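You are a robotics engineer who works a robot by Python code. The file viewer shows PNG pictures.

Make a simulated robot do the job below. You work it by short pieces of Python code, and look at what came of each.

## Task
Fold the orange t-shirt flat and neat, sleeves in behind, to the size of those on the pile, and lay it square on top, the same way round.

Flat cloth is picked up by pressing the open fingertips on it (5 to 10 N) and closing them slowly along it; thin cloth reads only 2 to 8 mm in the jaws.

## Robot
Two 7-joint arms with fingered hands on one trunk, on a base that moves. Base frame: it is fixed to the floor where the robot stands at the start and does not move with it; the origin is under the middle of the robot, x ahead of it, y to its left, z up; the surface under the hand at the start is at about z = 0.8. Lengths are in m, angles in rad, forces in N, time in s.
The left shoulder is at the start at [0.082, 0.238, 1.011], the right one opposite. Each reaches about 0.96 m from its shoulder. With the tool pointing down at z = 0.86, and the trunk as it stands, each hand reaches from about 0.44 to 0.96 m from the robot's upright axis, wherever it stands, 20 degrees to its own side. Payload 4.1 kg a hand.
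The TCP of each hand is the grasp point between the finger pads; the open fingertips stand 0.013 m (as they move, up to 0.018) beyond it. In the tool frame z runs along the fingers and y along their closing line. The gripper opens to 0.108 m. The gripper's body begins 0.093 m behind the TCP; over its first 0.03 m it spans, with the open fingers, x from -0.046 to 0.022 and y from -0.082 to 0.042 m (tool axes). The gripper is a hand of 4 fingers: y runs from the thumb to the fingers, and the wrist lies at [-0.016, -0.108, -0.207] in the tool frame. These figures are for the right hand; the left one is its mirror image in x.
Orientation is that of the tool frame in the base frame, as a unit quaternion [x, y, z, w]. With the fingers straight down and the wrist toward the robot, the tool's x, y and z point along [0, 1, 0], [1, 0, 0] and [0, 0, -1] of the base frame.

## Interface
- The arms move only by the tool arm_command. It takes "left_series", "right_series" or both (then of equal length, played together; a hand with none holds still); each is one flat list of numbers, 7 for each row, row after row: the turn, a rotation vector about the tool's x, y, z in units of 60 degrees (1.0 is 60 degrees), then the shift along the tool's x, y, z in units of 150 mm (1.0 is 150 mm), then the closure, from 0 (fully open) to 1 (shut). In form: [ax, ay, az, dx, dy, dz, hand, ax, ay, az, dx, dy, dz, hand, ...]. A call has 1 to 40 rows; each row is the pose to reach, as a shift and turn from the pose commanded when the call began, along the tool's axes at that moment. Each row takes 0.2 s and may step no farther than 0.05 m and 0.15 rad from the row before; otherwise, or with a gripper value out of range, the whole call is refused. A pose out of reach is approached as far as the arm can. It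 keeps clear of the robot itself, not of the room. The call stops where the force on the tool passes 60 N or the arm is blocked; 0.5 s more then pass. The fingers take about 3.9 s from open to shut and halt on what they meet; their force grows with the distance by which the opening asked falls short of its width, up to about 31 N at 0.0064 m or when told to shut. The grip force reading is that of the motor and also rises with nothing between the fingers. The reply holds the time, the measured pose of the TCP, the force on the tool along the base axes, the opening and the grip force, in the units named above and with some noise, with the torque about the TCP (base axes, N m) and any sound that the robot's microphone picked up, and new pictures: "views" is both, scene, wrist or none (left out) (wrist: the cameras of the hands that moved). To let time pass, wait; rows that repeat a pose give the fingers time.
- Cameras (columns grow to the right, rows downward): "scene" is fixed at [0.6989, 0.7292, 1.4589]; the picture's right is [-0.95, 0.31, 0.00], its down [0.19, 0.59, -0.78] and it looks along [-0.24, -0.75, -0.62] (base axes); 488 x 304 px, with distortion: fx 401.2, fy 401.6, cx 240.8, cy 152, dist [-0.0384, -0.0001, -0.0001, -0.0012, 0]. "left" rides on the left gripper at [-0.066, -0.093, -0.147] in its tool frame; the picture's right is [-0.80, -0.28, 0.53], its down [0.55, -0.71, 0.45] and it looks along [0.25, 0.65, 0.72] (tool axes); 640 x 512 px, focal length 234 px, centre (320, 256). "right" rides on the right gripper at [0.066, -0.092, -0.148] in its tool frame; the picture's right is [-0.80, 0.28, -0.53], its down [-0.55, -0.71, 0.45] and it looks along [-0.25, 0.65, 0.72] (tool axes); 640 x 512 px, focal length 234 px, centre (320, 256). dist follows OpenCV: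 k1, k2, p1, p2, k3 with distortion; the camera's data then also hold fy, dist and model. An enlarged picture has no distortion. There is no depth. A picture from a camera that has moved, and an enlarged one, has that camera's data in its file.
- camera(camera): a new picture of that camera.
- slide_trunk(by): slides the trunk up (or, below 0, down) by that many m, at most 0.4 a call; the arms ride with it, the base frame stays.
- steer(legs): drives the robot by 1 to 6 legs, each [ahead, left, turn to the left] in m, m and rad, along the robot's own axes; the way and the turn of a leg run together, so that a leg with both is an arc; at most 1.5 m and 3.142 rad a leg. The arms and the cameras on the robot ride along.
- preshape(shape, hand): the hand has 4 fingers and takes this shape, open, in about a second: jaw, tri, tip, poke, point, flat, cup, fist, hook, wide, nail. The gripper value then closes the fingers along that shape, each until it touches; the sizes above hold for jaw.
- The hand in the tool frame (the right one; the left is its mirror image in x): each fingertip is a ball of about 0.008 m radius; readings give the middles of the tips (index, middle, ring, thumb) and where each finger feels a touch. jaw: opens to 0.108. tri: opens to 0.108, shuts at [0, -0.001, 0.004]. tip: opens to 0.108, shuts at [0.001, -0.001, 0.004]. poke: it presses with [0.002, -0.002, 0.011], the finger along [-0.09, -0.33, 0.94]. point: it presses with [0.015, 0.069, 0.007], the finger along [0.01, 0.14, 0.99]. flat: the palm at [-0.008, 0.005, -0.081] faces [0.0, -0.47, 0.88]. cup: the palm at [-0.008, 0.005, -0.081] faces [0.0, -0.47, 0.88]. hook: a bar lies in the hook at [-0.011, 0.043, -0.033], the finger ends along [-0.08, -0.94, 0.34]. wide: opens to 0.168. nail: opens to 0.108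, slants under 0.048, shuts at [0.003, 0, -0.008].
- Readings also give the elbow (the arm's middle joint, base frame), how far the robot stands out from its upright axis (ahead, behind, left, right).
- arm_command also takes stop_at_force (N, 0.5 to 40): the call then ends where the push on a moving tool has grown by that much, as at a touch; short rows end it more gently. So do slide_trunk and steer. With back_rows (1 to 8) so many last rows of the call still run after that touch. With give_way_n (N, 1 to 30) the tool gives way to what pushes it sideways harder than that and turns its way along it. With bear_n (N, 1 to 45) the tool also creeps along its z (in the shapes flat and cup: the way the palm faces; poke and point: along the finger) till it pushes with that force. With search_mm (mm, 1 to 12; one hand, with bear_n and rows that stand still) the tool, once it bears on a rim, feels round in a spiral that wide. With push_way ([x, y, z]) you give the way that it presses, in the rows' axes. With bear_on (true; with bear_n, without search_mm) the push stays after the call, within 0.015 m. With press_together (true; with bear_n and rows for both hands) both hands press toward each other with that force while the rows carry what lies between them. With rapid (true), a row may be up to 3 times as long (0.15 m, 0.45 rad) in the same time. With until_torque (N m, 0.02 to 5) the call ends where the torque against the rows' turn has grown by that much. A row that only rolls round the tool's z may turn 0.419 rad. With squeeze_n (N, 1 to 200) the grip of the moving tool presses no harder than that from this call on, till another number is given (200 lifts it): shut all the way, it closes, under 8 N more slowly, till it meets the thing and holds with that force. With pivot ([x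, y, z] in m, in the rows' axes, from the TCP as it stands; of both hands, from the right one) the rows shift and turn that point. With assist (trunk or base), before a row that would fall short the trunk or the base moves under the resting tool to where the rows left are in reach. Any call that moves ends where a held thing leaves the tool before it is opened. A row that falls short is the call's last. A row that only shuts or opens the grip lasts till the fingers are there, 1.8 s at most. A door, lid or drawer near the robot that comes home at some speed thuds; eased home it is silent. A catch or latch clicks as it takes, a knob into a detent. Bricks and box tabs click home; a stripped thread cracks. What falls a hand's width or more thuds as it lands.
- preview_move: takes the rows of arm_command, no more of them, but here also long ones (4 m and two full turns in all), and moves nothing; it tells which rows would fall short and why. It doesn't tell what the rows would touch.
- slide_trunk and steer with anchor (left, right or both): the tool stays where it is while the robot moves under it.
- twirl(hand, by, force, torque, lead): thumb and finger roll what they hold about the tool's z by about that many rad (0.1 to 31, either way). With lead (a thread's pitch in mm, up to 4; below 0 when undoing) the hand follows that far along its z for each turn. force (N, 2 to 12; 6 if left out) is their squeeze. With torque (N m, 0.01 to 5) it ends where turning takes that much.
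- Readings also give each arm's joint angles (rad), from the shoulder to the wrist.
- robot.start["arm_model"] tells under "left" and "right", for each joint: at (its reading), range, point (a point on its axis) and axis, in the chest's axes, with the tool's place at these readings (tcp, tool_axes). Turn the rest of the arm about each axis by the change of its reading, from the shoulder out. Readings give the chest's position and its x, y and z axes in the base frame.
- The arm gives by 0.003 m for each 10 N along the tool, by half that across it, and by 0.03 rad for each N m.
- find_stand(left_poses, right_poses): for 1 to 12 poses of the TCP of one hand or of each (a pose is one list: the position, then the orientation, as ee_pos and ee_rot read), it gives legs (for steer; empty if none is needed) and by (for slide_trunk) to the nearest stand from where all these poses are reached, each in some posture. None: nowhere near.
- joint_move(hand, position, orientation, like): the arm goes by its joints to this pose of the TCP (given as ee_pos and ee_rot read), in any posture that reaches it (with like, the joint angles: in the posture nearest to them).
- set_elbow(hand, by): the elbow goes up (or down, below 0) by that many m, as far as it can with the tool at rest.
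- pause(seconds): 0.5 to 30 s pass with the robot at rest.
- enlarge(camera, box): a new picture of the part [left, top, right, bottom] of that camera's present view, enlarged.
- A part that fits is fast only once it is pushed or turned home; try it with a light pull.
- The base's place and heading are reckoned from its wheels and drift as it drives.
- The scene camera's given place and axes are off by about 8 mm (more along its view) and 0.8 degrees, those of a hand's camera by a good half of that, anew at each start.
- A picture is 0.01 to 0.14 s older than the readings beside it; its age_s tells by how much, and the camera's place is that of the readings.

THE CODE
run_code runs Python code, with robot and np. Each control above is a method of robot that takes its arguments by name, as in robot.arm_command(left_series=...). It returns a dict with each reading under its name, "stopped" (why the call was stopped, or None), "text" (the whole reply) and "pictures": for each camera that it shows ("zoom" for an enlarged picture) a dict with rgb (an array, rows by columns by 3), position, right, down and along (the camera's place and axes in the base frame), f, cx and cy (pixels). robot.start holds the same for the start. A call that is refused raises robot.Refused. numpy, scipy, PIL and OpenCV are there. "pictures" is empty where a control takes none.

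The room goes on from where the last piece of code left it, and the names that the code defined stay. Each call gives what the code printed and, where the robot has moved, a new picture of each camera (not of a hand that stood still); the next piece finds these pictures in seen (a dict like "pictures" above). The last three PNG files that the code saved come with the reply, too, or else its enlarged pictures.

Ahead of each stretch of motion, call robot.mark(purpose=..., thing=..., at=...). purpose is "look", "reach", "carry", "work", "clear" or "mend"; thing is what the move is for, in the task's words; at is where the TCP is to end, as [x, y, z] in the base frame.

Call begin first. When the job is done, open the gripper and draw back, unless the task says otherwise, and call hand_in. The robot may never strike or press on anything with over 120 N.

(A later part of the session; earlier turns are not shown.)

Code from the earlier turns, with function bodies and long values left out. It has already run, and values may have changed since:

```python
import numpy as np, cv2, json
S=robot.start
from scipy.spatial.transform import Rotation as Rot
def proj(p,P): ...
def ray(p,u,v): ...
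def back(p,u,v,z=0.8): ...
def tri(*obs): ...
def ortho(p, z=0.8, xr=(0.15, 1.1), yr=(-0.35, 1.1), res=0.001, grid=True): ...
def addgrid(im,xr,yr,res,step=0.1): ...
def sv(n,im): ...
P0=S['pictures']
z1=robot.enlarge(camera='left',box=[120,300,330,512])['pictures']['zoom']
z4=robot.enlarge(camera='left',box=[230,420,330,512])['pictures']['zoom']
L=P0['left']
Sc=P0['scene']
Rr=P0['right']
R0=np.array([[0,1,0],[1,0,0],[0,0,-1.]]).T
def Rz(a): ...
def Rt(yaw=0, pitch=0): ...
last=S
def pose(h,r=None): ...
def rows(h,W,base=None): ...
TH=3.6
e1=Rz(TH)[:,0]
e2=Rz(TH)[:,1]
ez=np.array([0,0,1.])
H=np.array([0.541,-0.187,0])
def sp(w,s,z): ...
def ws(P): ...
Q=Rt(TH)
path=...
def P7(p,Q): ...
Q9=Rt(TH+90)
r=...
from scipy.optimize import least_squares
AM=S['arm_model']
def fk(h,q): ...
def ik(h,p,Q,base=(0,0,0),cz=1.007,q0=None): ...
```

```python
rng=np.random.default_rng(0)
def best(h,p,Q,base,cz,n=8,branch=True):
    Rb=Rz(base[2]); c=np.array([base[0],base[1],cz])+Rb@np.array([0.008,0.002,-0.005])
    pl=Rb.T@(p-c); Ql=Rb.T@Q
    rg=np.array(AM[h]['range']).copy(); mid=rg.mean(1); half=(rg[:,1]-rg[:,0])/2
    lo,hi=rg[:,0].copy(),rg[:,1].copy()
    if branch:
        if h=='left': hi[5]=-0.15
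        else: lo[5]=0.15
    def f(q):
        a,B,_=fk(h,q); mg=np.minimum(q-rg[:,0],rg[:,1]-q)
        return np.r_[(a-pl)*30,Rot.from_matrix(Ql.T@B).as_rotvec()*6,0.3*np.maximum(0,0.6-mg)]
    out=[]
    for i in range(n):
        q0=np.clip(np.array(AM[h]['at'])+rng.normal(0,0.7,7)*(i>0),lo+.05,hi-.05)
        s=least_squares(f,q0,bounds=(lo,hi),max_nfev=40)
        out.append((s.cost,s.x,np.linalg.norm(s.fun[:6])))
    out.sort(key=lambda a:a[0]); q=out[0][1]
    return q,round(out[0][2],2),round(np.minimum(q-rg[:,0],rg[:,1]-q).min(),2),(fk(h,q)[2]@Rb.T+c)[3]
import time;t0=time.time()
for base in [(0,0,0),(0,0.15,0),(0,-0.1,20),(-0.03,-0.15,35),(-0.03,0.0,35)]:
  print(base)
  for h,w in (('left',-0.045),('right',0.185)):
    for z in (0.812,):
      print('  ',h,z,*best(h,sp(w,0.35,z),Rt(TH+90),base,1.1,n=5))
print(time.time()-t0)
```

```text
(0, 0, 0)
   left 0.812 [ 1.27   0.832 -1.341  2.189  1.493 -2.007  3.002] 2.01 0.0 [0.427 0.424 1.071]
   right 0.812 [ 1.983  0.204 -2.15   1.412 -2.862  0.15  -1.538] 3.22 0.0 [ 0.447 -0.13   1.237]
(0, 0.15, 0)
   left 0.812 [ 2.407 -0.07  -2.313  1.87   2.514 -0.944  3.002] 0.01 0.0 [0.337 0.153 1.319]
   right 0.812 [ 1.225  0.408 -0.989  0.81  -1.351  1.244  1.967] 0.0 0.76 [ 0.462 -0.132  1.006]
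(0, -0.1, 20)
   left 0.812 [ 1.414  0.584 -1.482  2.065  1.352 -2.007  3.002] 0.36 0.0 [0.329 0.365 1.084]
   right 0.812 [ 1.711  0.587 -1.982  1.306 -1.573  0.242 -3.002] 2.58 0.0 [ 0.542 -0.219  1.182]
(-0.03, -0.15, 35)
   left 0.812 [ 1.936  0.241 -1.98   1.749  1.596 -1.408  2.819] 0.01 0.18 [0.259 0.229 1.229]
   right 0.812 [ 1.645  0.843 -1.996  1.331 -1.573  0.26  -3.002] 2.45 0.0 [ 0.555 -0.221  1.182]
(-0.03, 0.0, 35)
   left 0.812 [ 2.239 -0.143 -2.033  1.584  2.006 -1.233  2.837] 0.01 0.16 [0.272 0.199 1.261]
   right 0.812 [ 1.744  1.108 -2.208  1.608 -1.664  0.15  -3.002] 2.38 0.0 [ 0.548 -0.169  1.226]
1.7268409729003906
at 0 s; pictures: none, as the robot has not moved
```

```python
def best2(h,p,Q,base,cz,q0):
    Rb=Rz(base[2]); c=np.array([base[0],base[1],cz])+Rb@np.array([0.008,0.002,-0.005])
    pl=Rb.T@(p-c); Ql=Rb.T@Q
    rg=np.array(AM[h]['range']).copy()
    def f(q):
        a,B,_=fk(h,q); mg=np.minimum(q-rg[:,0],rg[:,1]-q)
        return np.r_[(a-pl)*30,Rot.from_matrix(Ql.T@B).as_rotvec()*6,0.3*np.maximum(0,0.6-mg)]
    s=least_squares(f,q0,bounds=(rg[:,0],rg[:,1]),max_nfev=60); q=s.x
    return q,round(np.linalg.norm(s.fun[:6]),2),round(np.minimum(q-rg[:,0],rg[:,1]-q).min(),2),(fk(h,q)[2]@Rb.T+c)[3]
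ql=np.array([1.9,0.24,-1.9,1.7,1.6,-1.4,2.5]);qr=np.array([1.2,0.4,-1,0.9,-1.35,1.2,1.6])
for off in (0.06,-0.06):
 for base in [(0,0,0),(0,0.1,0),(-0.03,-0.1,20),(-0.05,-0.2,30),(-0.1,-0.1,20),(-0.1,0.05,0)]:
  print(off,base)
  for yw in (90,65,45): print('   L',yw,*best2('left',sp(off-0.11,0.35,0.812),Rt(TH+yw),base,1.05,ql))
  print('   R',90,*best2('right',sp(off+0.11,0.35,0.812),Rt(TH+90),base,1.05,qr))
```

```text
0.06 (0, 0, 0)
   L 90 [ 2.525  0.099 -2.566  2.226  2.407 -0.679  2.895] 0.02 0.0 [0.322 0.053 1.332]
   L 65 [ 2.521  0.213 -2.566  2.388  1.828 -0.648  3.002] 0.36 0.0 [0.328 0.092 1.35 ]
   L 45 [ 2.202  0.652 -2.327  2.513  1.275 -1.172  3.002] 0.32 0.0 [0.4   0.275 1.303]
   R 90 [ 1.573  0.201 -1.614  0.635 -0.704  1.018  1.977] 0.0 0.6 [ 0.474 -0.167  1.047]
0.06 (0, 0.1, 0)
   L 90 [ 2.494  0.073 -2.336  2.036  2.477 -0.921  2.976] 0.01 0.03 [0.326 0.141 1.32 ]
   L 65 [ 2.664 -0.065 -2.424  2.21   2.281 -0.587  2.804] 0.02 0.14 [0.265 0.089 1.326]
   L 45 [ 1.839  0.592 -1.784  2.402  1.394 -1.666  3.002] 0.04 0.0 [0.458 0.381 1.187]
   R 90 [ 1.324  0.382 -1.043  0.858 -1.311  1.228  2.096] 0.0 0.78 [ 0.471 -0.161  0.989]
0.06 (-0.03, -0.1, 20)
   L 90 [ 2.152  0.415 -2.148  2.01   1.814 -1.261  2.97 ] 0.02 0.03 [0.302 0.221 1.272]
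   L 65 [ 1.913  0.622 -1.937  2.187  1.349 -1.481  2.775] 0.01 0.23 [0.294 0.322 1.212]
   L 45 [ 1.814  0.73  -1.901  2.283  1.066 -1.461  2.512] 0.01 0.23 [0.276 0.368 1.186]
   R 90 [ 1.35   0.426 -1.071  0.68  -1.306  1.119  2.214] 0.0 0.64 [ 0.508 -0.196  1.003]
0.06 (-0.05, -0.2, 30)
   L 90 [ 1.963  0.458 -1.998  1.813  1.602 -1.427  2.734] 0.01 0.27 [0.231 0.218 1.214]
   L 65 [ 1.831  0.608 -1.892  1.982  1.225 -1.432  2.473] 0.0 0.53 [0.202 0.28  1.182]
   L 45 [ 1.664  0.726 -1.754  2.064  0.964 -1.412  2.151] 0.0 0.45 [0.171 0.329 1.135]
   R 90 [ 1.566  0.448 -1.996  0.524 -0.293  0.909  1.999] 0.01 0.49 [ 0.496 -0.189  1.061]
0.06 (-0.1, -0.1, 20)
   L 90 [ 2.024  0.387 -2.059  1.741  1.781 -1.4    2.814] 0.01 0.19 [0.253 0.23  1.226]
   L 65 [ 1.888  0.547 -1.927  1.938  1.371 -1.446  2.607] 0.0 0.39 [0.24  0.302 1.197]
   L 45 [ 1.783  0.66  -1.859  2.044  1.099 -1.41   2.353] 0.0 0.47 [0.223 0.351 1.17 ]
   R 90 [ 1.577  0.263 -2.496  0.277  0.308  1.081  1.741] 0.26 0.07 [ 0.42  -0.132  1.036]
0.06 (-0.1, 0.05, 0)
   L 90 [ 2.301  0.231 -2.425  1.847  2.281 -1.058  2.874] 0.01 0.13 [0.289 0.163 1.293]
   L 65 [ 1.982  0.604 -2.019  2.085  1.587 -1.442  2.929] 0.01 0.07 [0.341 0.323 1.233]
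   L 45 [ 1.872  0.717 -1.946  2.21   1.283 -1.49   2.719] 0.01 0.28 [0.343 0.375 1.204]
   R 90 [ 1.634  0.078 -2.566  0.278  0.417  1.121  1.575] 0.74 0.0 [ 0.366 -0.087  1.036]
-0.06 (0, 0, 0)
   L 90 [ 2.754 -0.084 -2.389  2.499  2.648 -0.437  2.936] 0.02 0.01 [ 0.234 -0.022  1.336]
   L 65 [ 2.952 -0.35  -2.366  2.513  2.862 -0.194  2.422] 0.49 0.0 [ 0.154 -0.095  1.283]
   L 45 [ 2.967 -0.401 -2.412  2.513  2.862 -0.055  2.101] 1.24 0.0 [ 0.149 -0.105  1.268]
   R 90 [ 1.592  0.432 -1.594  1.287 -0.981  0.751  2.402] 0.0 0.6 [ 0.479 -0.249  1.081]
-0.06 (0, 0.1, 0)
   L 90 [ 2.753 -0.07  -2.175  2.27   2.742 -0.718  3.002] 0.02 0.0 [0.229 0.078 1.339]
   L 65 [ 2.929 -0.164 -2.157  2.434  2.474 -0.453  2.916] 0.03 0.04 [0.165 0.046 1.335]
   L 45 [ 2.967 -0.174 -2.198  2.513  2.054 -0.355  2.999] 0.53 0.0 [0.152 0.043 1.335]
   R 90 [ 1.436  0.655 -1.427  1.463 -1.141  0.865  2.402] 0.0 0.6 [ 0.463 -0.246  1.052]
-0.06 (-0.03, -0.1, 20)
   L 90 [ 2.721 -0.119 -2.493  2.328  2.384 -0.443  2.783] 0.02 0.07 [ 0.209 -0.043  1.323]
   L 65 [ 1.722  0.699 -1.714  2.513  1.373 -1.789  3.002] 0.33 0.0 [0.286 0.368 1.155]
   L 45 [ 2.452  0.348 -2.517  2.513  1.089 -0.767  3.002] 0.8 0.0 [0.25  0.156 1.35 ]
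   R 90 [ 1.689  0.659 -1.885  1.352 -0.73   0.539  2.402] 0.0 0.6 [ 0.516 -0.246  1.134]
-0.06 (-0.05, -0.2, 30)
   L 90 [ 1.95   0.643 -1.949  2.252  1.522 -1.507  3.002] 0.06 0.0 [0.188 0.272 1.226]
   L 65 [ 1.849  0.759 -1.932  2.393  1.155 -1.522  2.719] 0.01 0.12 [0.16  0.316 1.2  ]
   L 45 [ 1.796  0.862 -1.967  2.457  0.88  -1.422  2.434] 0.01 0.06 [0.129 0.347 1.187]
   R 90 [ 1.677  0.652 -1.933  1.187 -0.644  0.554  2.402] 0.0 0.6 [ 0.514 -0.248  1.127]
-0.06 (-0.1, -0.1, 20)
   L 90 [ 2.527  0.06  -2.468  2.132  2.191 -0.717  2.836] 0.02 0.1 [0.185 0.044 1.325]
   L 65 [ 1.94   0.637 -1.945  2.345  1.353 -1.499  2.908] 0.02 0.09 [0.218 0.323 1.223]
   L 45 [ 1.831  0.745 -1.92   2.437  1.055 -1.514  2.637] 0.01 0.08 [0.201 0.37  1.193]
   R 90 [ 1.374  0.564 -1.266  0.999 -1.217  0.971  2.402] 0.0 0.6 [ 0.449 -0.241  1.022]
-0.06 (-0.1, 0.05, 0)
   L 90 [ 2.554  0.062 -2.415  2.175  2.488 -0.775  2.95 ] 0.02 0.05 [0.208 0.085 1.331]
   L 65 [ 2.751 -0.166 -2.515  2.332  2.365 -0.373  2.731] 0.03 0.05 [0.132 0.008 1.316]
   L 45 [ 1.721  0.7   -1.718  2.513  1.348 -1.786  3.002] 0.16 0.0 [0.357 0.382 1.155]
   R 90 [ 1.398  0.36  -1.217  0.895 -1.182  1.112  2.154] 0.0 0.76 [ 0.376 -0.194  1.009]
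at 0 s; pictures: none, as the robot has not moved
```

```python
from scipy.spatial.transform import Slerp
from scipy.interpolate import PchipInterpolator
clo={'left':0.0,'right':0.0}
def show(r,full=False):
    print('stopped:',r['stopped'],'t',r['t'])
    for h in ('left','right'):
        if h+'_ee_pos' in r:
            print(h,np.array(r[h+'_ee_pos']),'ws',ws(r[h+'_ee_pos']).round(4),'F',r.get(h+'_wrist_force'),'w',r.get(h+'_grip_width'),'gf',r.get(h+'_grasp_force'),'q',r.get(h+'_joint angles'))
    if full: print(r['text'])
def upd(r):
    global last
    last={**last,**r}; return r
def curve(h,keys,n,ease=True,start=None):
    # keys: list of (pos,Q,closure,frac); smooth path from the present pose
    p0,Q0=start if start is not None else pose(h)
    T=[0]+[k[3] for k in keys]
    P=PchipInterpolator(T,np.array([p0]+[k[0] for k in keys]))
    Sl=Slerp(T,Rot.from_matrix([Q0]+[k[1] for k in keys]))
    C=[clo[h]]+[k[2] for k in keys]
    u=np.arange(1,n+1)/n
    if ease: u=0.5*u+0.5*(3*u**2-2*u**3)
    u=np.clip(u,0,1)
    return [(P(t),Sl(t).as_matrix(),float(np.interp(t,T,C))) for t in u]
def go(left=None,right=None,views='none',**kw):
    a={}
    if left is not None: a['left_series']=rows('left',left); clo['left']=left[-1][2]
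    if right is not None: a['right_series']=rows('right',right); clo['right']=right[-1][2]
    r=upd(robot.arm_command(views=views,**a,**kw)); return r
SL,SR=0.63,0.03
robot.mark(purpose='reach',thing='orange t-shirt, far fold line at shoulder and hem',at=[float(x) for x in sp(0.14,SL,0.815)])
r=go(curve('left',[(sp(0.14,SL,0.86),Q,0.45,1)],11),curve('right',[(sp(0.14,SR,0.86),Q,0.45,1)],11))
show(r,True)
```

```text
stopped: None t 3.5
left [0.64  0.45  0.862] ws [0.139 0.629 0.862] F [0.2, 1.2, -0.1] w 0.0585 gf 0.1 q [0.613, 1.285, -0.335, 1.972, 1.059, -1.395, 0.726]
right [ 0.678 -0.149  0.86 ] ws [0.139 0.029 0.86 ] F [1.1, 0.5, -0.7] w 0.0594 gf 0.1 q [1.421, 1.007, -1.122, 1.676, -1.995, 1.288, -2.19]
t: 3.5
left_ee_pos: [0.6405, 0.45, 0.862]
left_ee_rot: [0.685, 0.728, -0.001, -0.001]
left_wrist_force: [0.2, 1.2, -0.1]
left_moment: [-0.24, 0.02, -0.19]
left_grip_width: 0.0585
left_grasp_force: 0.1
left_shape: jaw
left_fingertips: [[-0.0082, 0.0366, 0.0034], [0.0101, 0.0367, 0.0043], [0.0271, 0.0387, -0.0008], [0.004, -0.0367, 0.0032]]
left_joint angles: [0.613, 1.285, -0.335, 1.972, 1.059, -1.395, 0.726]
left_elbow: [0.234, 0.585, 0.948]
right_ee_pos: [0.6779, -0.1493, 0.86]
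right_ee_rot: [0.684, 0.73, 0.0, 0.001]
right_wrist_force: [1.1, 0.5, -0.7]
right_moment: [0.12, 0.02, 0.01]
right_grip_width: 0.0594
right_grasp_force: 0.1
right_shape: jaw
right_fingertips: [[0.0075, 0.037, 0.0044], [-0.0102, 0.0371, 0.0035], [-0.0265, 0.0381, 0.0008], [-0.0041, -0.0382, 0.0031]]
right_joint angles: [1.421, 1.007, -1.122, 1.676, -1.995, 1.288, -2.19]
right_elbow: [0.4, -0.46, 1.061]
left joints allow a turn about the tool's z of: [3.316, -2.443]
right joints allow a turn about the tool's z of: [5.585, -0.524]
trunk travel left (down, up): [-0.514, 0.426]
robot x, y, heading: [-0.0001, 0.0015, 0.004]
stands out: [0.75, 0.29, 0.67, 0.53]
chest position: [0.0041, 0.0008, 1.0071]
chest axes: [[1.0, 0.0, -0.0041], [0.0, 1.0, -0.0008], [0.0041, 0.0008, 1.0]]
at 3 s; pictures: scene, right, left
```

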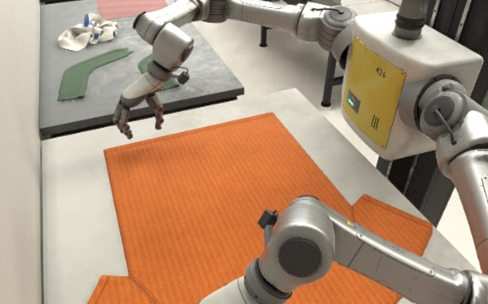

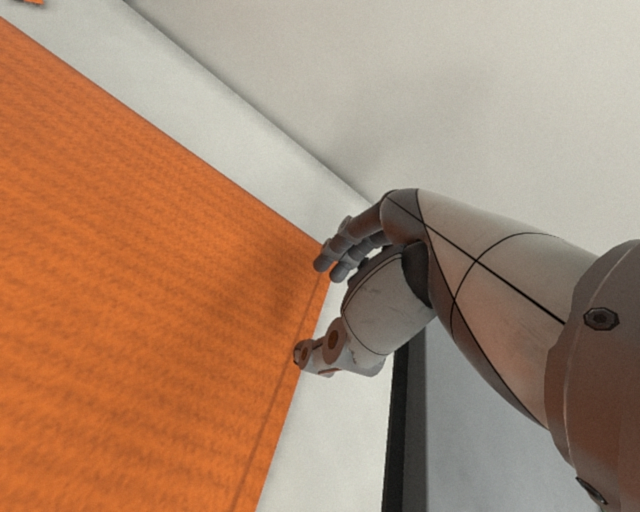

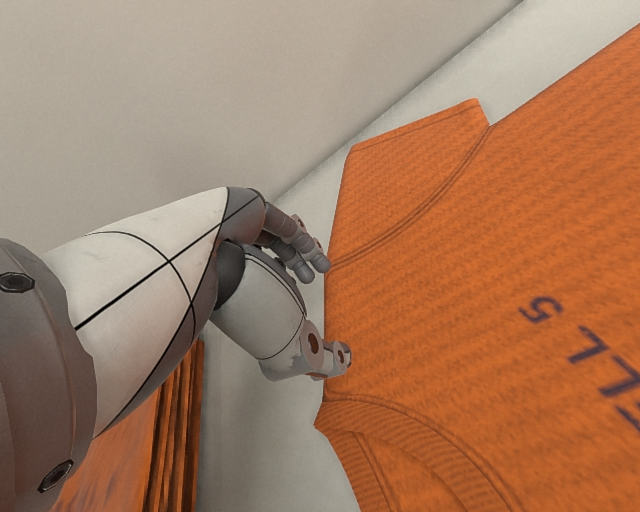

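```python
P1=dict(seen)
def orthoS(p,z=0.803,wr=(-0.42,0.45),sr=(-0.1,0.8),res=0.001,grid=True,step=0.1):
    a=np.arange(wr[1],wr[0],-res); b=np.arange(sr[1],sr[0],-res)
    A,B=np.meshgrid(a,b,indexing='ij')
    X=H+A[...,None]*e1+B[...,None]*e2+z*ez
    uv=proj(p,X).astype(np.float32)
    im=cv2.remap(p['rgb'],uv[...,0],uv[...,1],cv2.INTER_CUBIC)
    return addgrid(im,wr,sr,res,step) if grid else im
sv('a',orthoS(P1['scene']))
sv('b',np.hstack([orthoS(P1['left'],wr=(-0.05,0.42),sr=(0.35,0.75),res=0.0006,step=0.05),orthoS(P1['right'],wr=(-0.05,0.42),sr=(-0.08,0.3),res=0.0006,step=0.05)]))
for a,b in (((423,182.5),(490,125)),((416.5,165),(475.5,98.5)),((346,187),(351,147)),((338,341.5),(314,425))):
    X,e=tri((P0['left'],*a),(P1['left'],*b)); print(ws(X),e)
```

```text
[0.246 0.412 0.806] [np.float64(0.0007002074372760325), np.float64(0.000700207437276009)]
[0.293 0.393 0.807] [np.float64(0.00026940530525178166), np.float64(0.0002694053052516602)]
[0.395 0.523 0.795] [np.float64(0.0006903103383857247), np.float64(0.0006903103383857592)]
[0.077 0.697 0.805] [np.float64(0.00011057785008664562), np.float64(0.00011057785008678158)]
at 3 s; pictures: a.png, b.png
```

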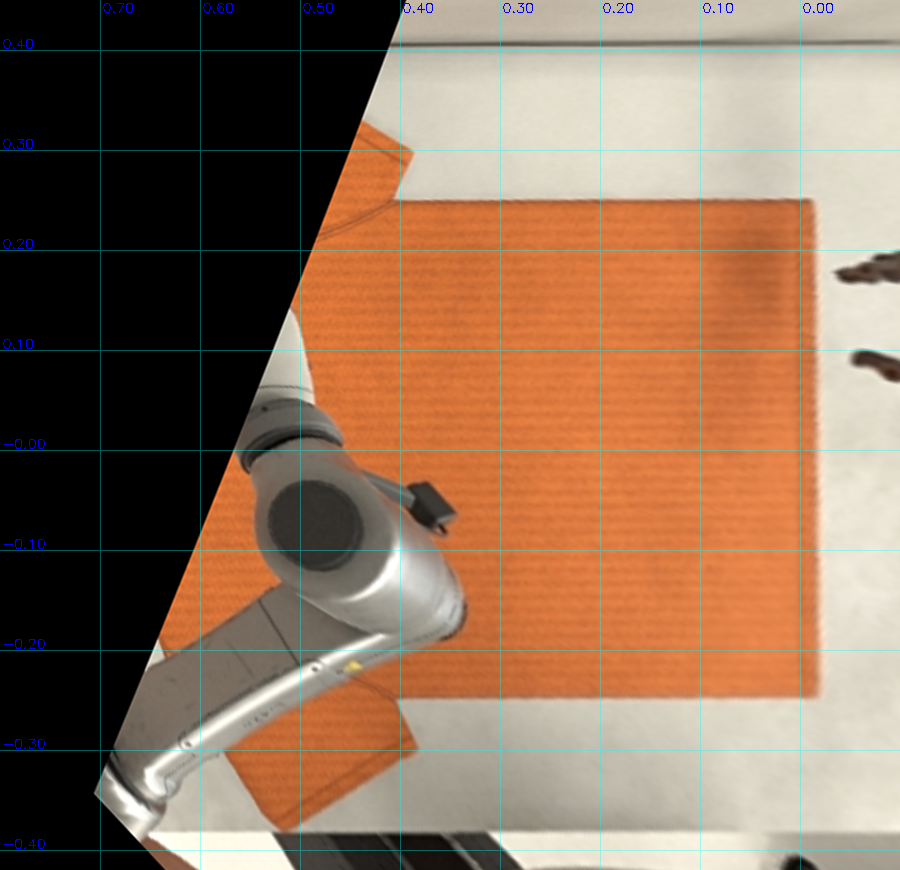

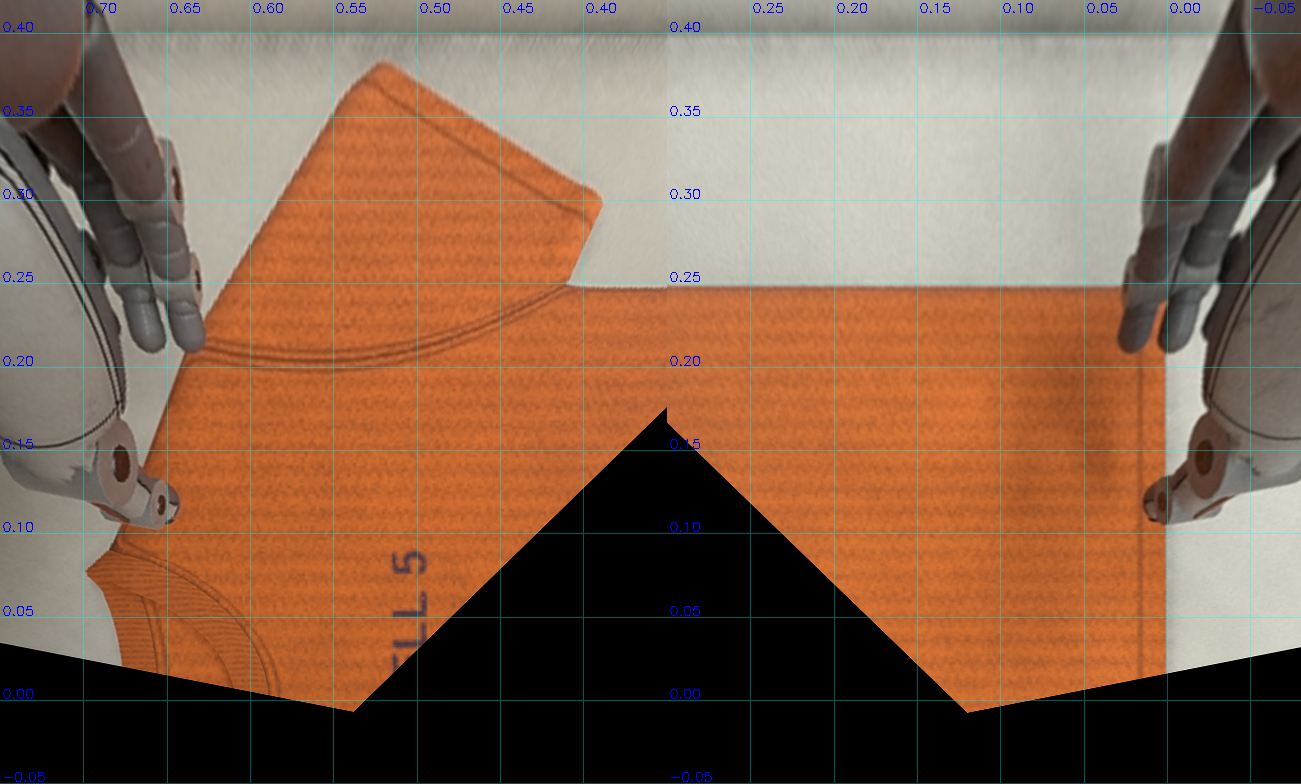

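```python
r=go(curve('left',[(sp(0.14,SL,0.824),Q,0.45,1)],3),curve('right',[(sp(0.14,SR,0.824),Q,0.45,1)],3))
show(r)
def still(h,cs):
    p,Qq=pose(h); return [(p,Qq,c) for c in cs]
r=go(still('left',[0.45]*7),still('right',[0.45]*7),bear_n=7)
show(r,True)
```

```text
stopped: None t 4.5
left [0.641 0.451 0.824] ws [0.14  0.631 0.824] F [-0.4, 0.7, 1.3] w 0.0585 gf 0.0 q [0.548, 1.257, -0.353, 1.97, 0.995, -1.337, 0.73]
right [ 0.679 -0.147  0.824] ws [0.14  0.031 0.824] F [0.8, -0.1, 1.9] w 0.0594 gf 0.0 q [1.374, 0.988, -1.145, 1.682, -2.049, 1.248, -2.159]
stopped: None t 6.4
left [0.641 0.451 0.814] ws [0.14  0.631 0.814] F [0.4, 1.0, 6.1] w 0.0588 gf 0.1 q [0.532, 1.246, -0.36, 1.969, 0.972, -1.321, 0.731]
right [ 0.679 -0.148  0.816] ws [0.14  0.03  0.816] F [0.7, 0.5, 1.1] w 0.0594 gf 0.0 q [1.363, 0.984, -1.15, 1.682, -2.063, 1.239, -2.154]
t: 6.4
left_ee_pos: [0.641, 0.4511, 0.814]
left_ee_rot: [0.685, 0.729, 0.001, 0.0]
left_wrist_force: [0.4, 1.0, 6.1]
left_mean force: [0.17, 0.01, 1.89]
left_moment: [-0.16, -0.05, 0.01]
left_grip_width: 0.0588
left_grasp_force: 0.1
left_shape: jaw
left_fingertips: [[-0.0082, 0.0366, 0.0034], [0.0101, 0.0367, 0.0043], [0.0271, 0.0387, -0.0008], [0.0036, -0.0383, 0.0027]]
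left_joint angles: [0.532, 1.246, -0.36, 1.969, 0.972, -1.321, 0.731]
left_elbow: [0.224, 0.584, 0.923]
right_ee_pos: [0.6786, -0.1479, 0.8159]
right_ee_rot: [0.685, 0.729, 0.0, 0.001]
right_wrist_force: [0.7, 0.5, 1.1]
right_mean force: [0.84, 0.24, 1.57]
right_moment: [0.02, 0.19, -0.04]
right_grip_width: 0.0594
right_grasp_force: 0.0
right_shape: jaw
right_fingertips: [[0.008, 0.0372, 0.0039], [-0.0096, 0.0382, 0.0035], [-0.0265, 0.0381, 0.0008], [-0.0041, -0.0382, 0.0031]]
right_joint angles: [1.363, 0.984, -1.15, 1.682, -2.063, 1.239, -2.154]
right_elbow: [0.402, -0.459, 1.039]
left joints allow a turn about the tool's z of: [3.491, -2.269]
right joints allow a turn about the tool's z of: [5.76, -0.524]
trunk travel left (down, up): [-0.514, 0.426]
robot x, y, heading: [-0.0001, 0.0015, 0.004]
stands out: [0.75, 0.29, 0.67, 0.53]
chest position: [0.0036, 0.0007, 1.0072]
chest axes: [[1.0, 0.0001, -0.0036], [-0.0001, 1.0, -0.0007], [0.0036, 0.0007, 1.0]]
at 6 s; pictures: scene, right, left
```

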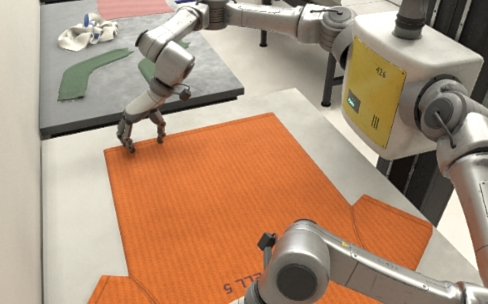

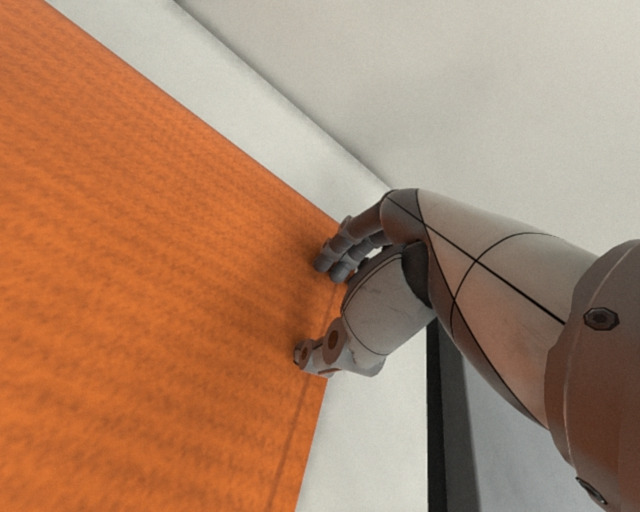

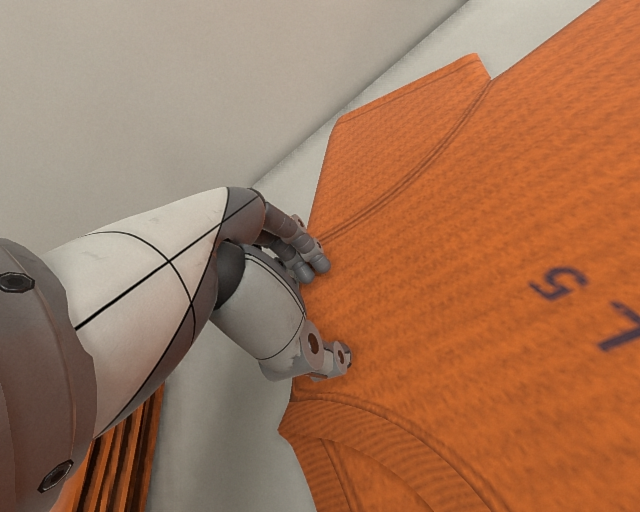

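```python
robot.mark(purpose='work',thing='orange t-shirt, pinch the far fold line',at=[float(x) for x in sp(0.14,SL,0.813)])
cs=[0.45]*5+list(np.linspace(0.45,1,13)[1:])+[1.0]
r=go(still('left',cs),still('right',cs),bear_n=7)
show(r,True)
```

```text
stopped: None t 13.3
left [0.641 0.451 0.814] ws [0.14  0.63  0.814] F [0.0, 1.3, 7.9] w 0.0031 gf 30.7 q [0.531, 1.244, -0.36, 1.967, 0.969, -1.318, 0.731]
right [ 0.678 -0.148  0.815] ws [0.139 0.03  0.815] F [0.6, -1.1, 9.2] w 0.0062 gf 30.9 q [1.358, 0.984, -1.15, 1.681, -2.065, 1.232, -2.154]
t: 13.3
left_ee_pos: [0.6411, 0.451, 0.8138]
left_ee_rot: [0.685, 0.729, 0.002, 0.002]
left_wrist_force: [0.0, 1.3, 7.9]
left_mean force: [0.11, 0.23, 6.81]
left_moment: [-0.18, 0.05, -0.18]
left_grip_width: 0.0031
left_grasp_force: 30.7
left_shape: jaw
left_fingertips: [[-0.0107, 0.0087, 0.0036], [0.0103, 0.0072, 0.0032], [0.0275, 0.0057, 0.0012], [-0.0024, -0.0022, 0.0002]]
left_joint angles: [0.531, 1.244, -0.36, 1.967, 0.969, -1.318, 0.731]
left_elbow: [0.225, 0.584, 0.922]
right_ee_pos: [0.6781, -0.1478, 0.8145]
right_ee_rot: [0.684, 0.73, 0.002, 0.001]
right_wrist_force: [0.6, -1.1, 9.2]
right_mean force: [0.89, 0.24, 6.42]
right_moment: [0.34, -0.16, -0.22]
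right_grip_width: 0.0062
right_grasp_force: 30.9
right_shape: jaw
right_fingertips: [[0.0061, 0.0122, 0.0033], [-0.0114, 0.0077, 0.0015], [-0.0268, 0.0041, -0.0005], [0.0029, -0.0006, -0.001]]
right_joint angles: [1.358, 0.984, -1.15, 1.681, -2.065, 1.232, -2.154]
right_elbow: [0.402, -0.46, 1.037]
left joints allow a turn about the tool's z of: [3.491, -2.269]
right joints allow a turn about the tool's z of: [5.76, -0.524]
trunk travel left (down, up): [-0.514, 0.426]
robot x, y, heading: [-0.0001, 0.0015, 0.004]
stands out: [0.73, 0.29, 0.67, 0.53]
chest position: [0.0025, 0.0007, 1.0072]
chest axes: [[1.0, 0.0, -0.0024], [0.0, 1.0, -0.0006], [0.0024, 0.0006, 1.0]]
at 13 s; pictures: scene, right, left
```

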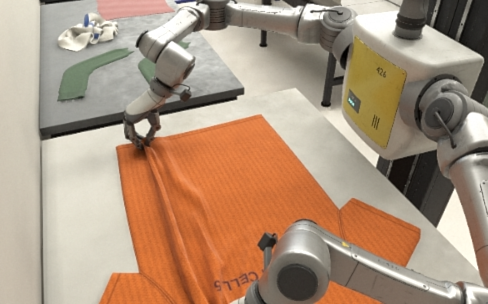

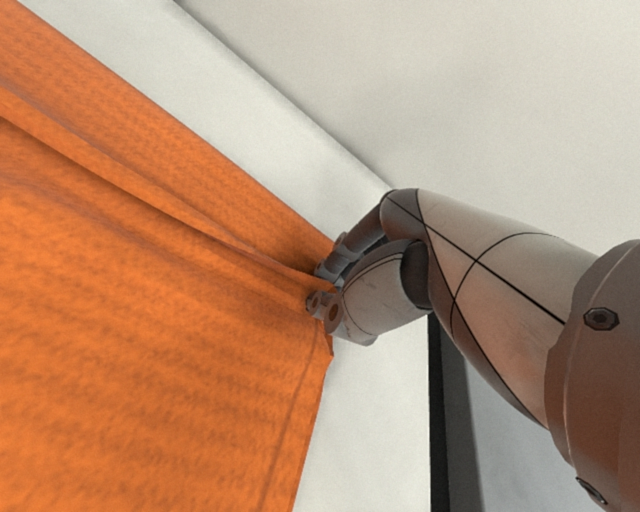

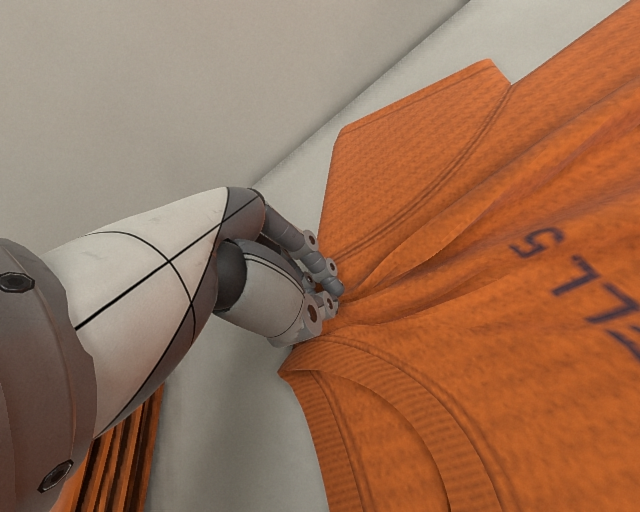

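```python
P2=dict(seen)
sv('a',orthoS(P2['scene']))
a=robot.enlarge(camera='left',box=[260,220,420,380])['pictures']['zoom']['rgb']
b=robot.enlarge(camera='right',box=[230,220,390,380])['pictures']['zoom']['rgb']
sv('b',np.hstack([a,b]))
sv('c',np.hstack([orthoS(P2['left'],wr=(-0.05,0.42),sr=(0.35,0.75),res=0.0006,step=0.05),orthoS(P2['right'],wr=(-0.05,0.42),sr=(-0.08,0.3),res=0.0006,step=0.05)]))
```

```text
at 14 s; pictures: a.png, b.png, c.png
```

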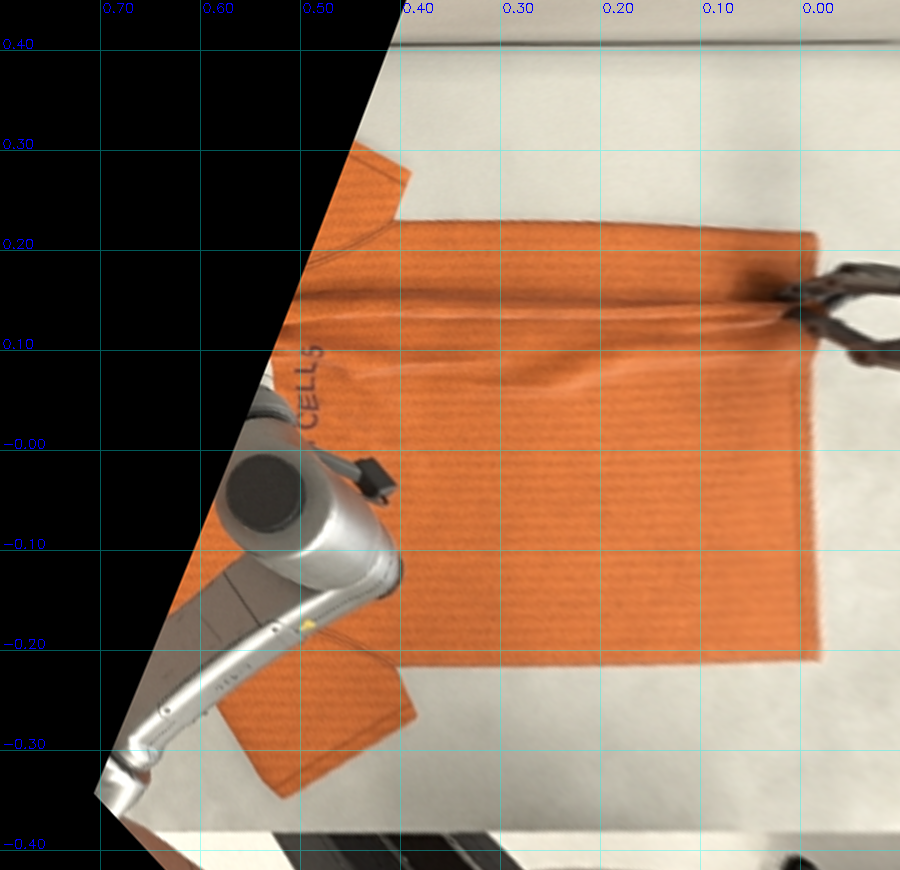

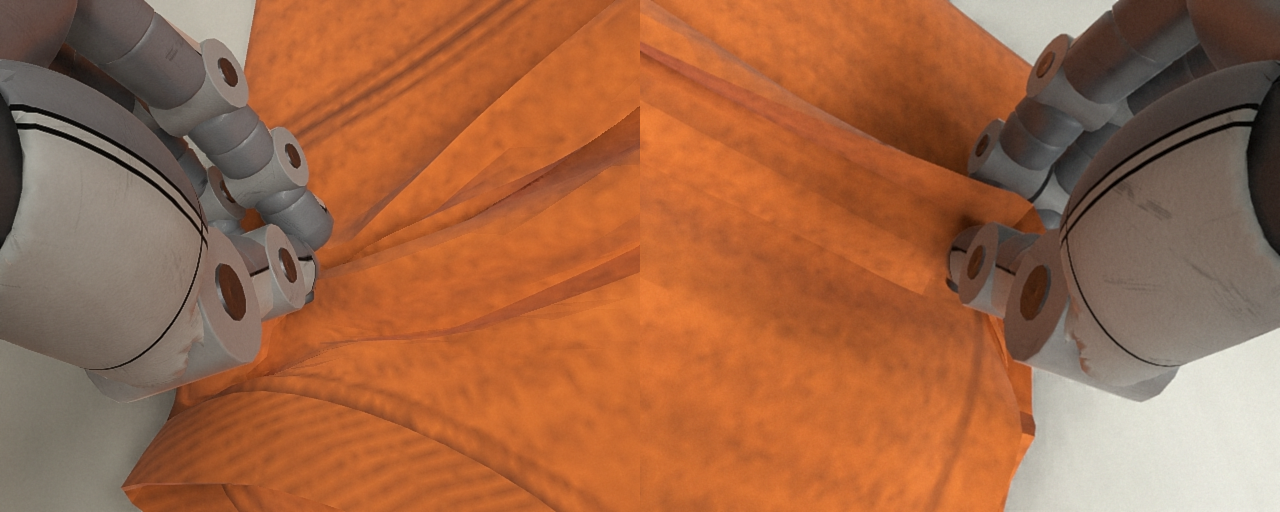

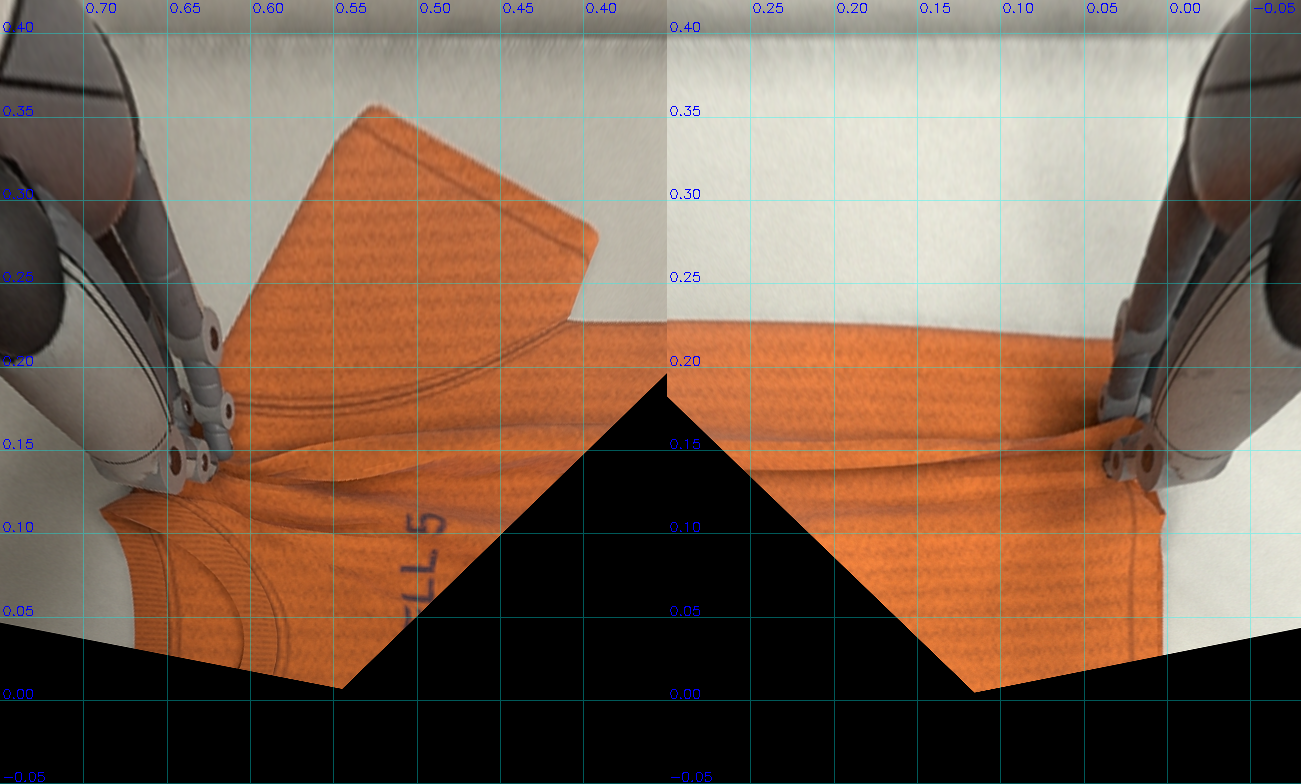

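```python
robot.mark(purpose='work',thing='orange t-shirt, fold the far side and sleeve in behind',at=[float(x) for x in sp(0.19,SL,0.82)])
r=go(curve('left',[(sp(0.135,SL,0.835),Q,1,0.4),(sp(0.11,SL+0.002,0.88),Q,1,1)],6),curve('right',[(sp(0.135,SR,0.835),Q,1,0.4),(sp(0.11,SR-0.002,0.88),Q,1,1)],6))
show(r)
```

```text
stopped: None t 15.5
left [0.611 0.45  0.877] ws [0.11  0.632 0.877] F [0.2, 0.2, 1.2] w 0.0 gf 31.1 q [0.543, 1.351, -0.26, 2.065, 1.103, -1.401, 0.764]
right [ 0.649 -0.152  0.876] ws [0.111 0.028 0.876] F [1.1, 0.4, -0.5] w 0.005 gf 30.9 q [1.436, 1.052, -1.107, 1.765, -1.963, 1.333, -2.14]
at 16 s; pictures: scene, right, left
```

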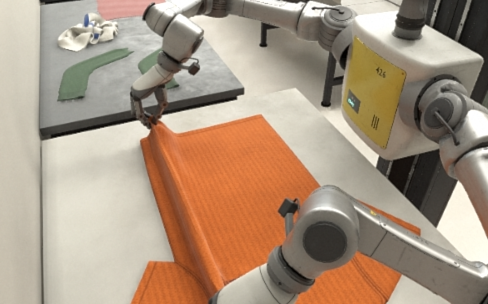

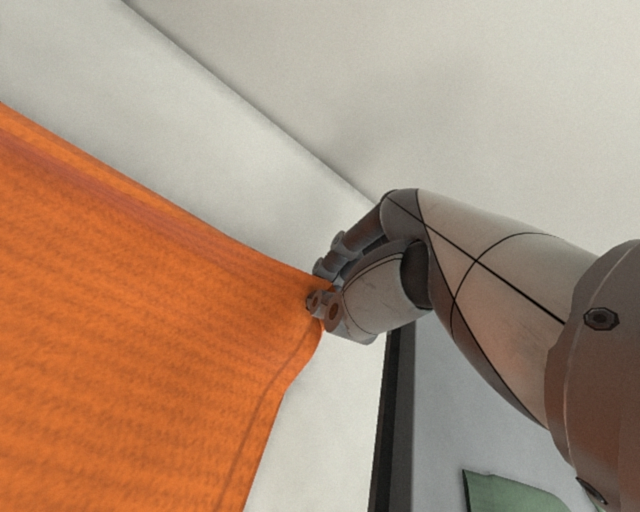

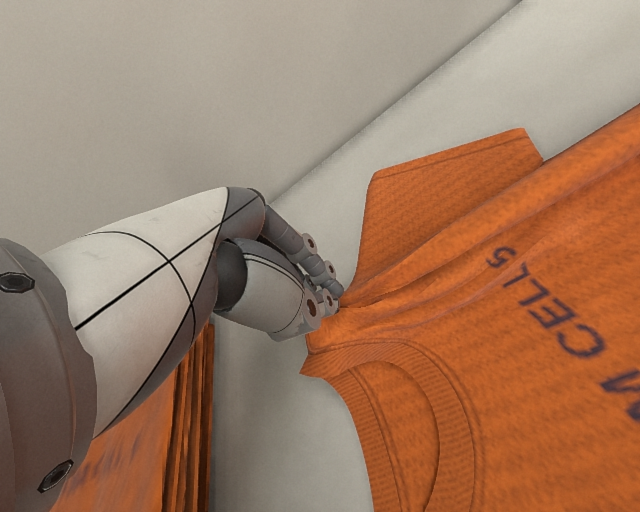

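```python
r=go(curve('left',[(sp(-0.08,SL+0.003,1.075),Q,1,1)],12),curve('right',[(sp(-0.08,SR-0.003,1.075),Q,1,1)],12))
show(r)
z=robot.enlarge(camera='scene',box=[120,20,440,304])
```

```text
stopped: None t 19.1
left [0.423 0.438 1.076] ws [-0.079  0.632  1.076] F [-1.5, -0.6, 0.8] w 0.0 gf 31.1 q [0.225, 1.639, 0.668, 2.29, 1.721, -1.766, 0.871]
right [ 0.46  -0.165  1.075] ws [-0.08   0.027  1.075] F [0.1, 0.8, -0.9] w 0.0048 gf 30.9 q [1.758, 1.285, -0.869, 2.075, -1.524, 1.703, -1.995]
at 19 s; pictures: scene, right, left, 021_zoom.png
```

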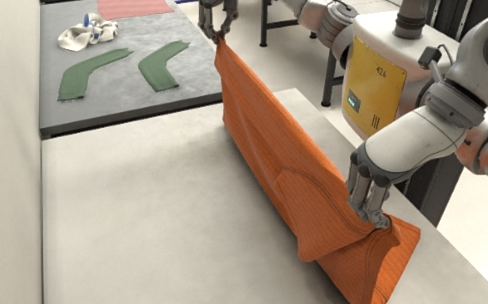

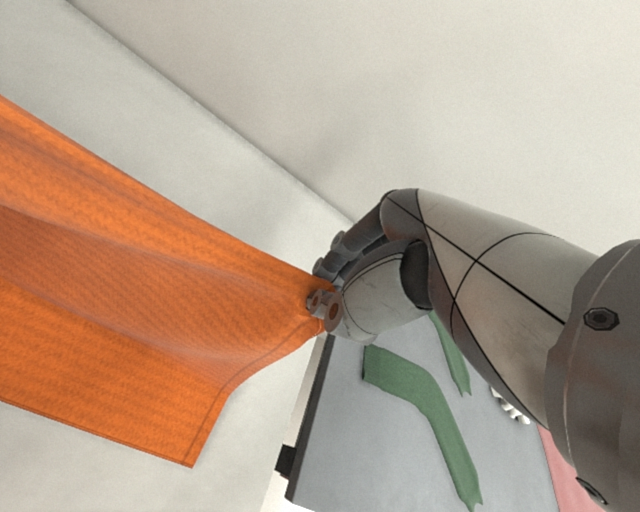

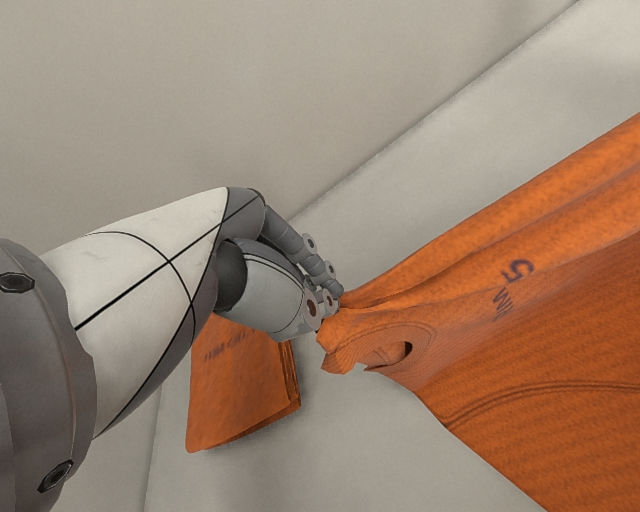

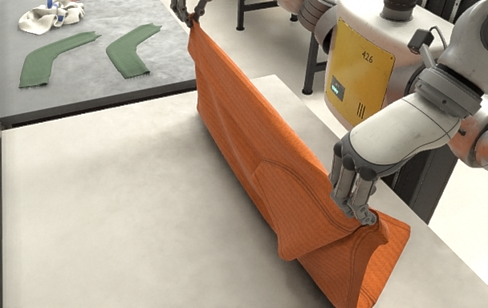

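```python
P3=dict(seen)
zp=robot.enlarge(camera='left',box=[165,300,345,460])['pictures']['zoom']
zc=robot.enlarge(camera='left',box=[290,270,470,430])['pictures']['zoom']
sv('a',zp['rgb']);sv('b',zc['rgb'])
sv('c',np.hstack([ortho(zp,z=0.856,xr=(0.35,0.8),yr=(0.58,1.02),res=0.0006),ortho(z1,z=0.856,xr=(0.35,0.8),yr=(0.58,1.02),res=0.0006)]))
Sc=P3['scene']
for z in (0.80,0.82,0.84,0.86,0.88): print(z,ws(back(Sc,304,260,z)))
```

```text
0.8 [-0.08   0.495  0.8  ]
0.82 [-0.071  0.507  0.82 ]
0.84 [-0.062  0.52   0.84 ]
0.86 [-0.053  0.532  0.86 ]
0.88 [-0.044  0.545  0.88 ]
at 21 s; pictures: a.png, b.png, c.png
```

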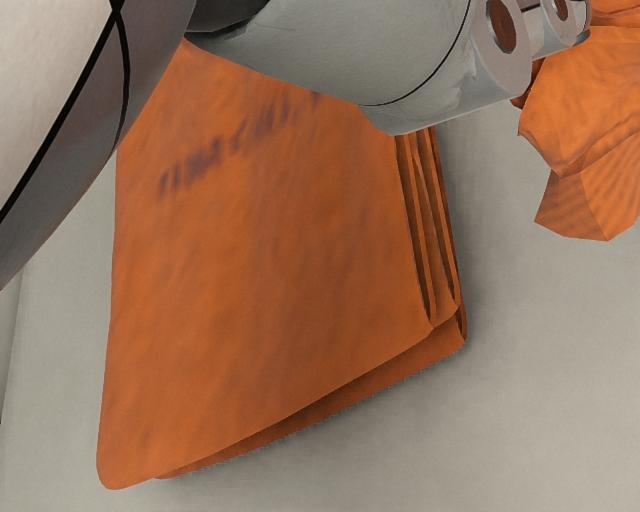

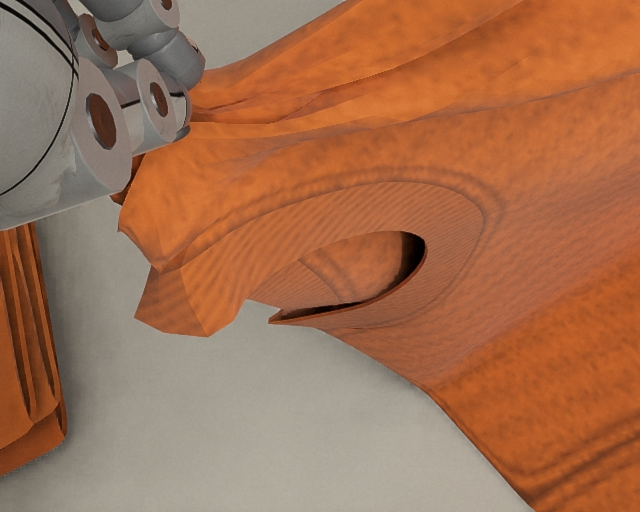

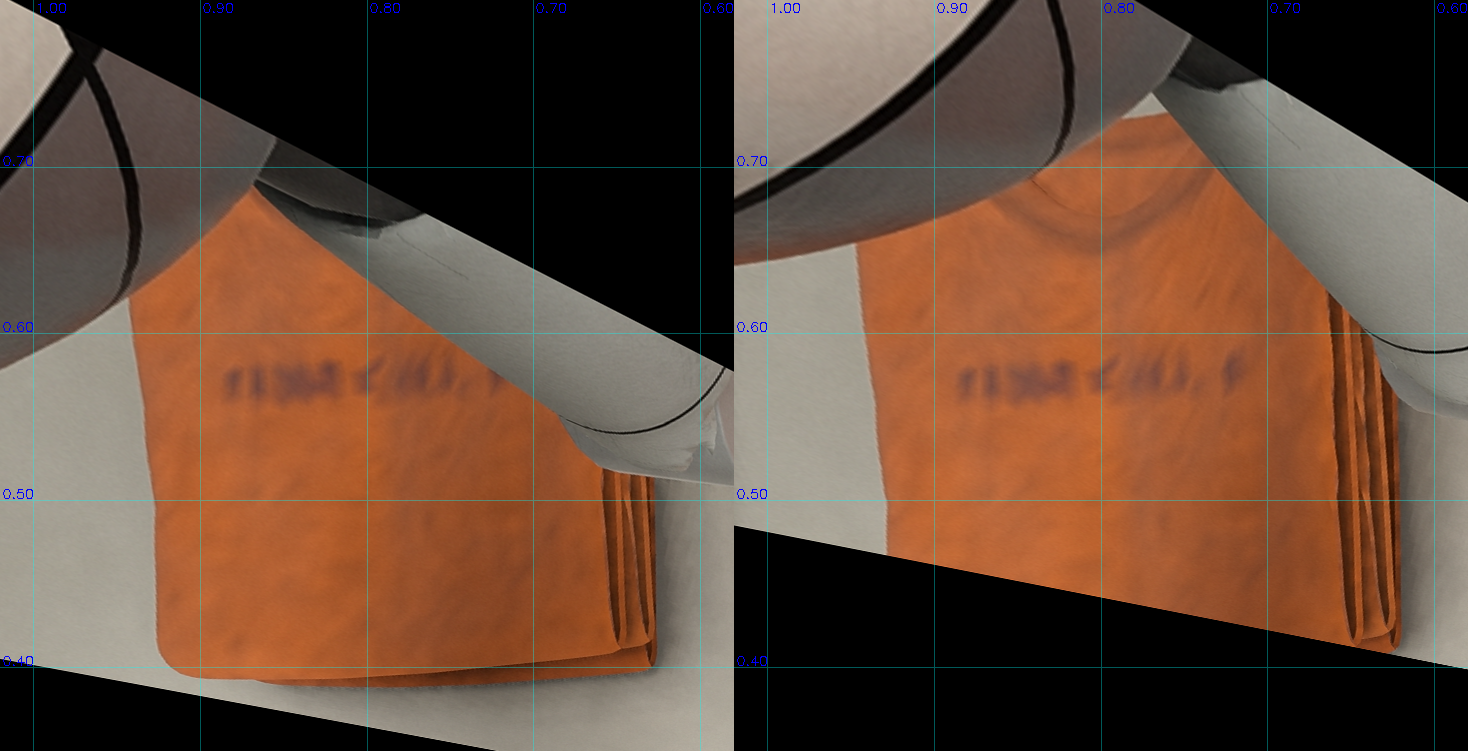

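```python
def both(keys,n,dl=0.003,dr=-0.003,c=1,Qk=None,ease=True):
    Ls=curve('left',[(sp(k[0],SL+dl,k[1]),Q if len(k)<4 else k[3],c,k[2]) for k in keys],n,ease)
    Rs=curve('right',[(sp(k[0],SR+dr,k[1]),Q if len(k)<4 else k[3],c,k[2]) for k in keys],n,ease)
    return Ls,Rs
r=go(*both([(-0.055,1.03,0.28),(0.06,0.935,1)],12))
show(r)
z=robot.enlarge(camera='scene',box=[100,40,400,304])
```

```text
stopped: None t 23.9
left [0.561 0.448 0.935] ws [0.06  0.633 0.935] F [-1.1, -1.1, 0.8] w 0.0 gf 31.0 q [0.485, 1.553, -0.136, 2.178, 1.299, -1.382, 0.827]
right [ 0.599 -0.157  0.934] ws [0.059 0.026 0.934] F [0.1, 1.0, 0.0] w 0.0048 gf 31.0 q [1.511, 1.138, -1.047, 1.897, -1.866, 1.442, -2.096]
at 24 s; pictures: scene, right, left, 026_zoom.png
```

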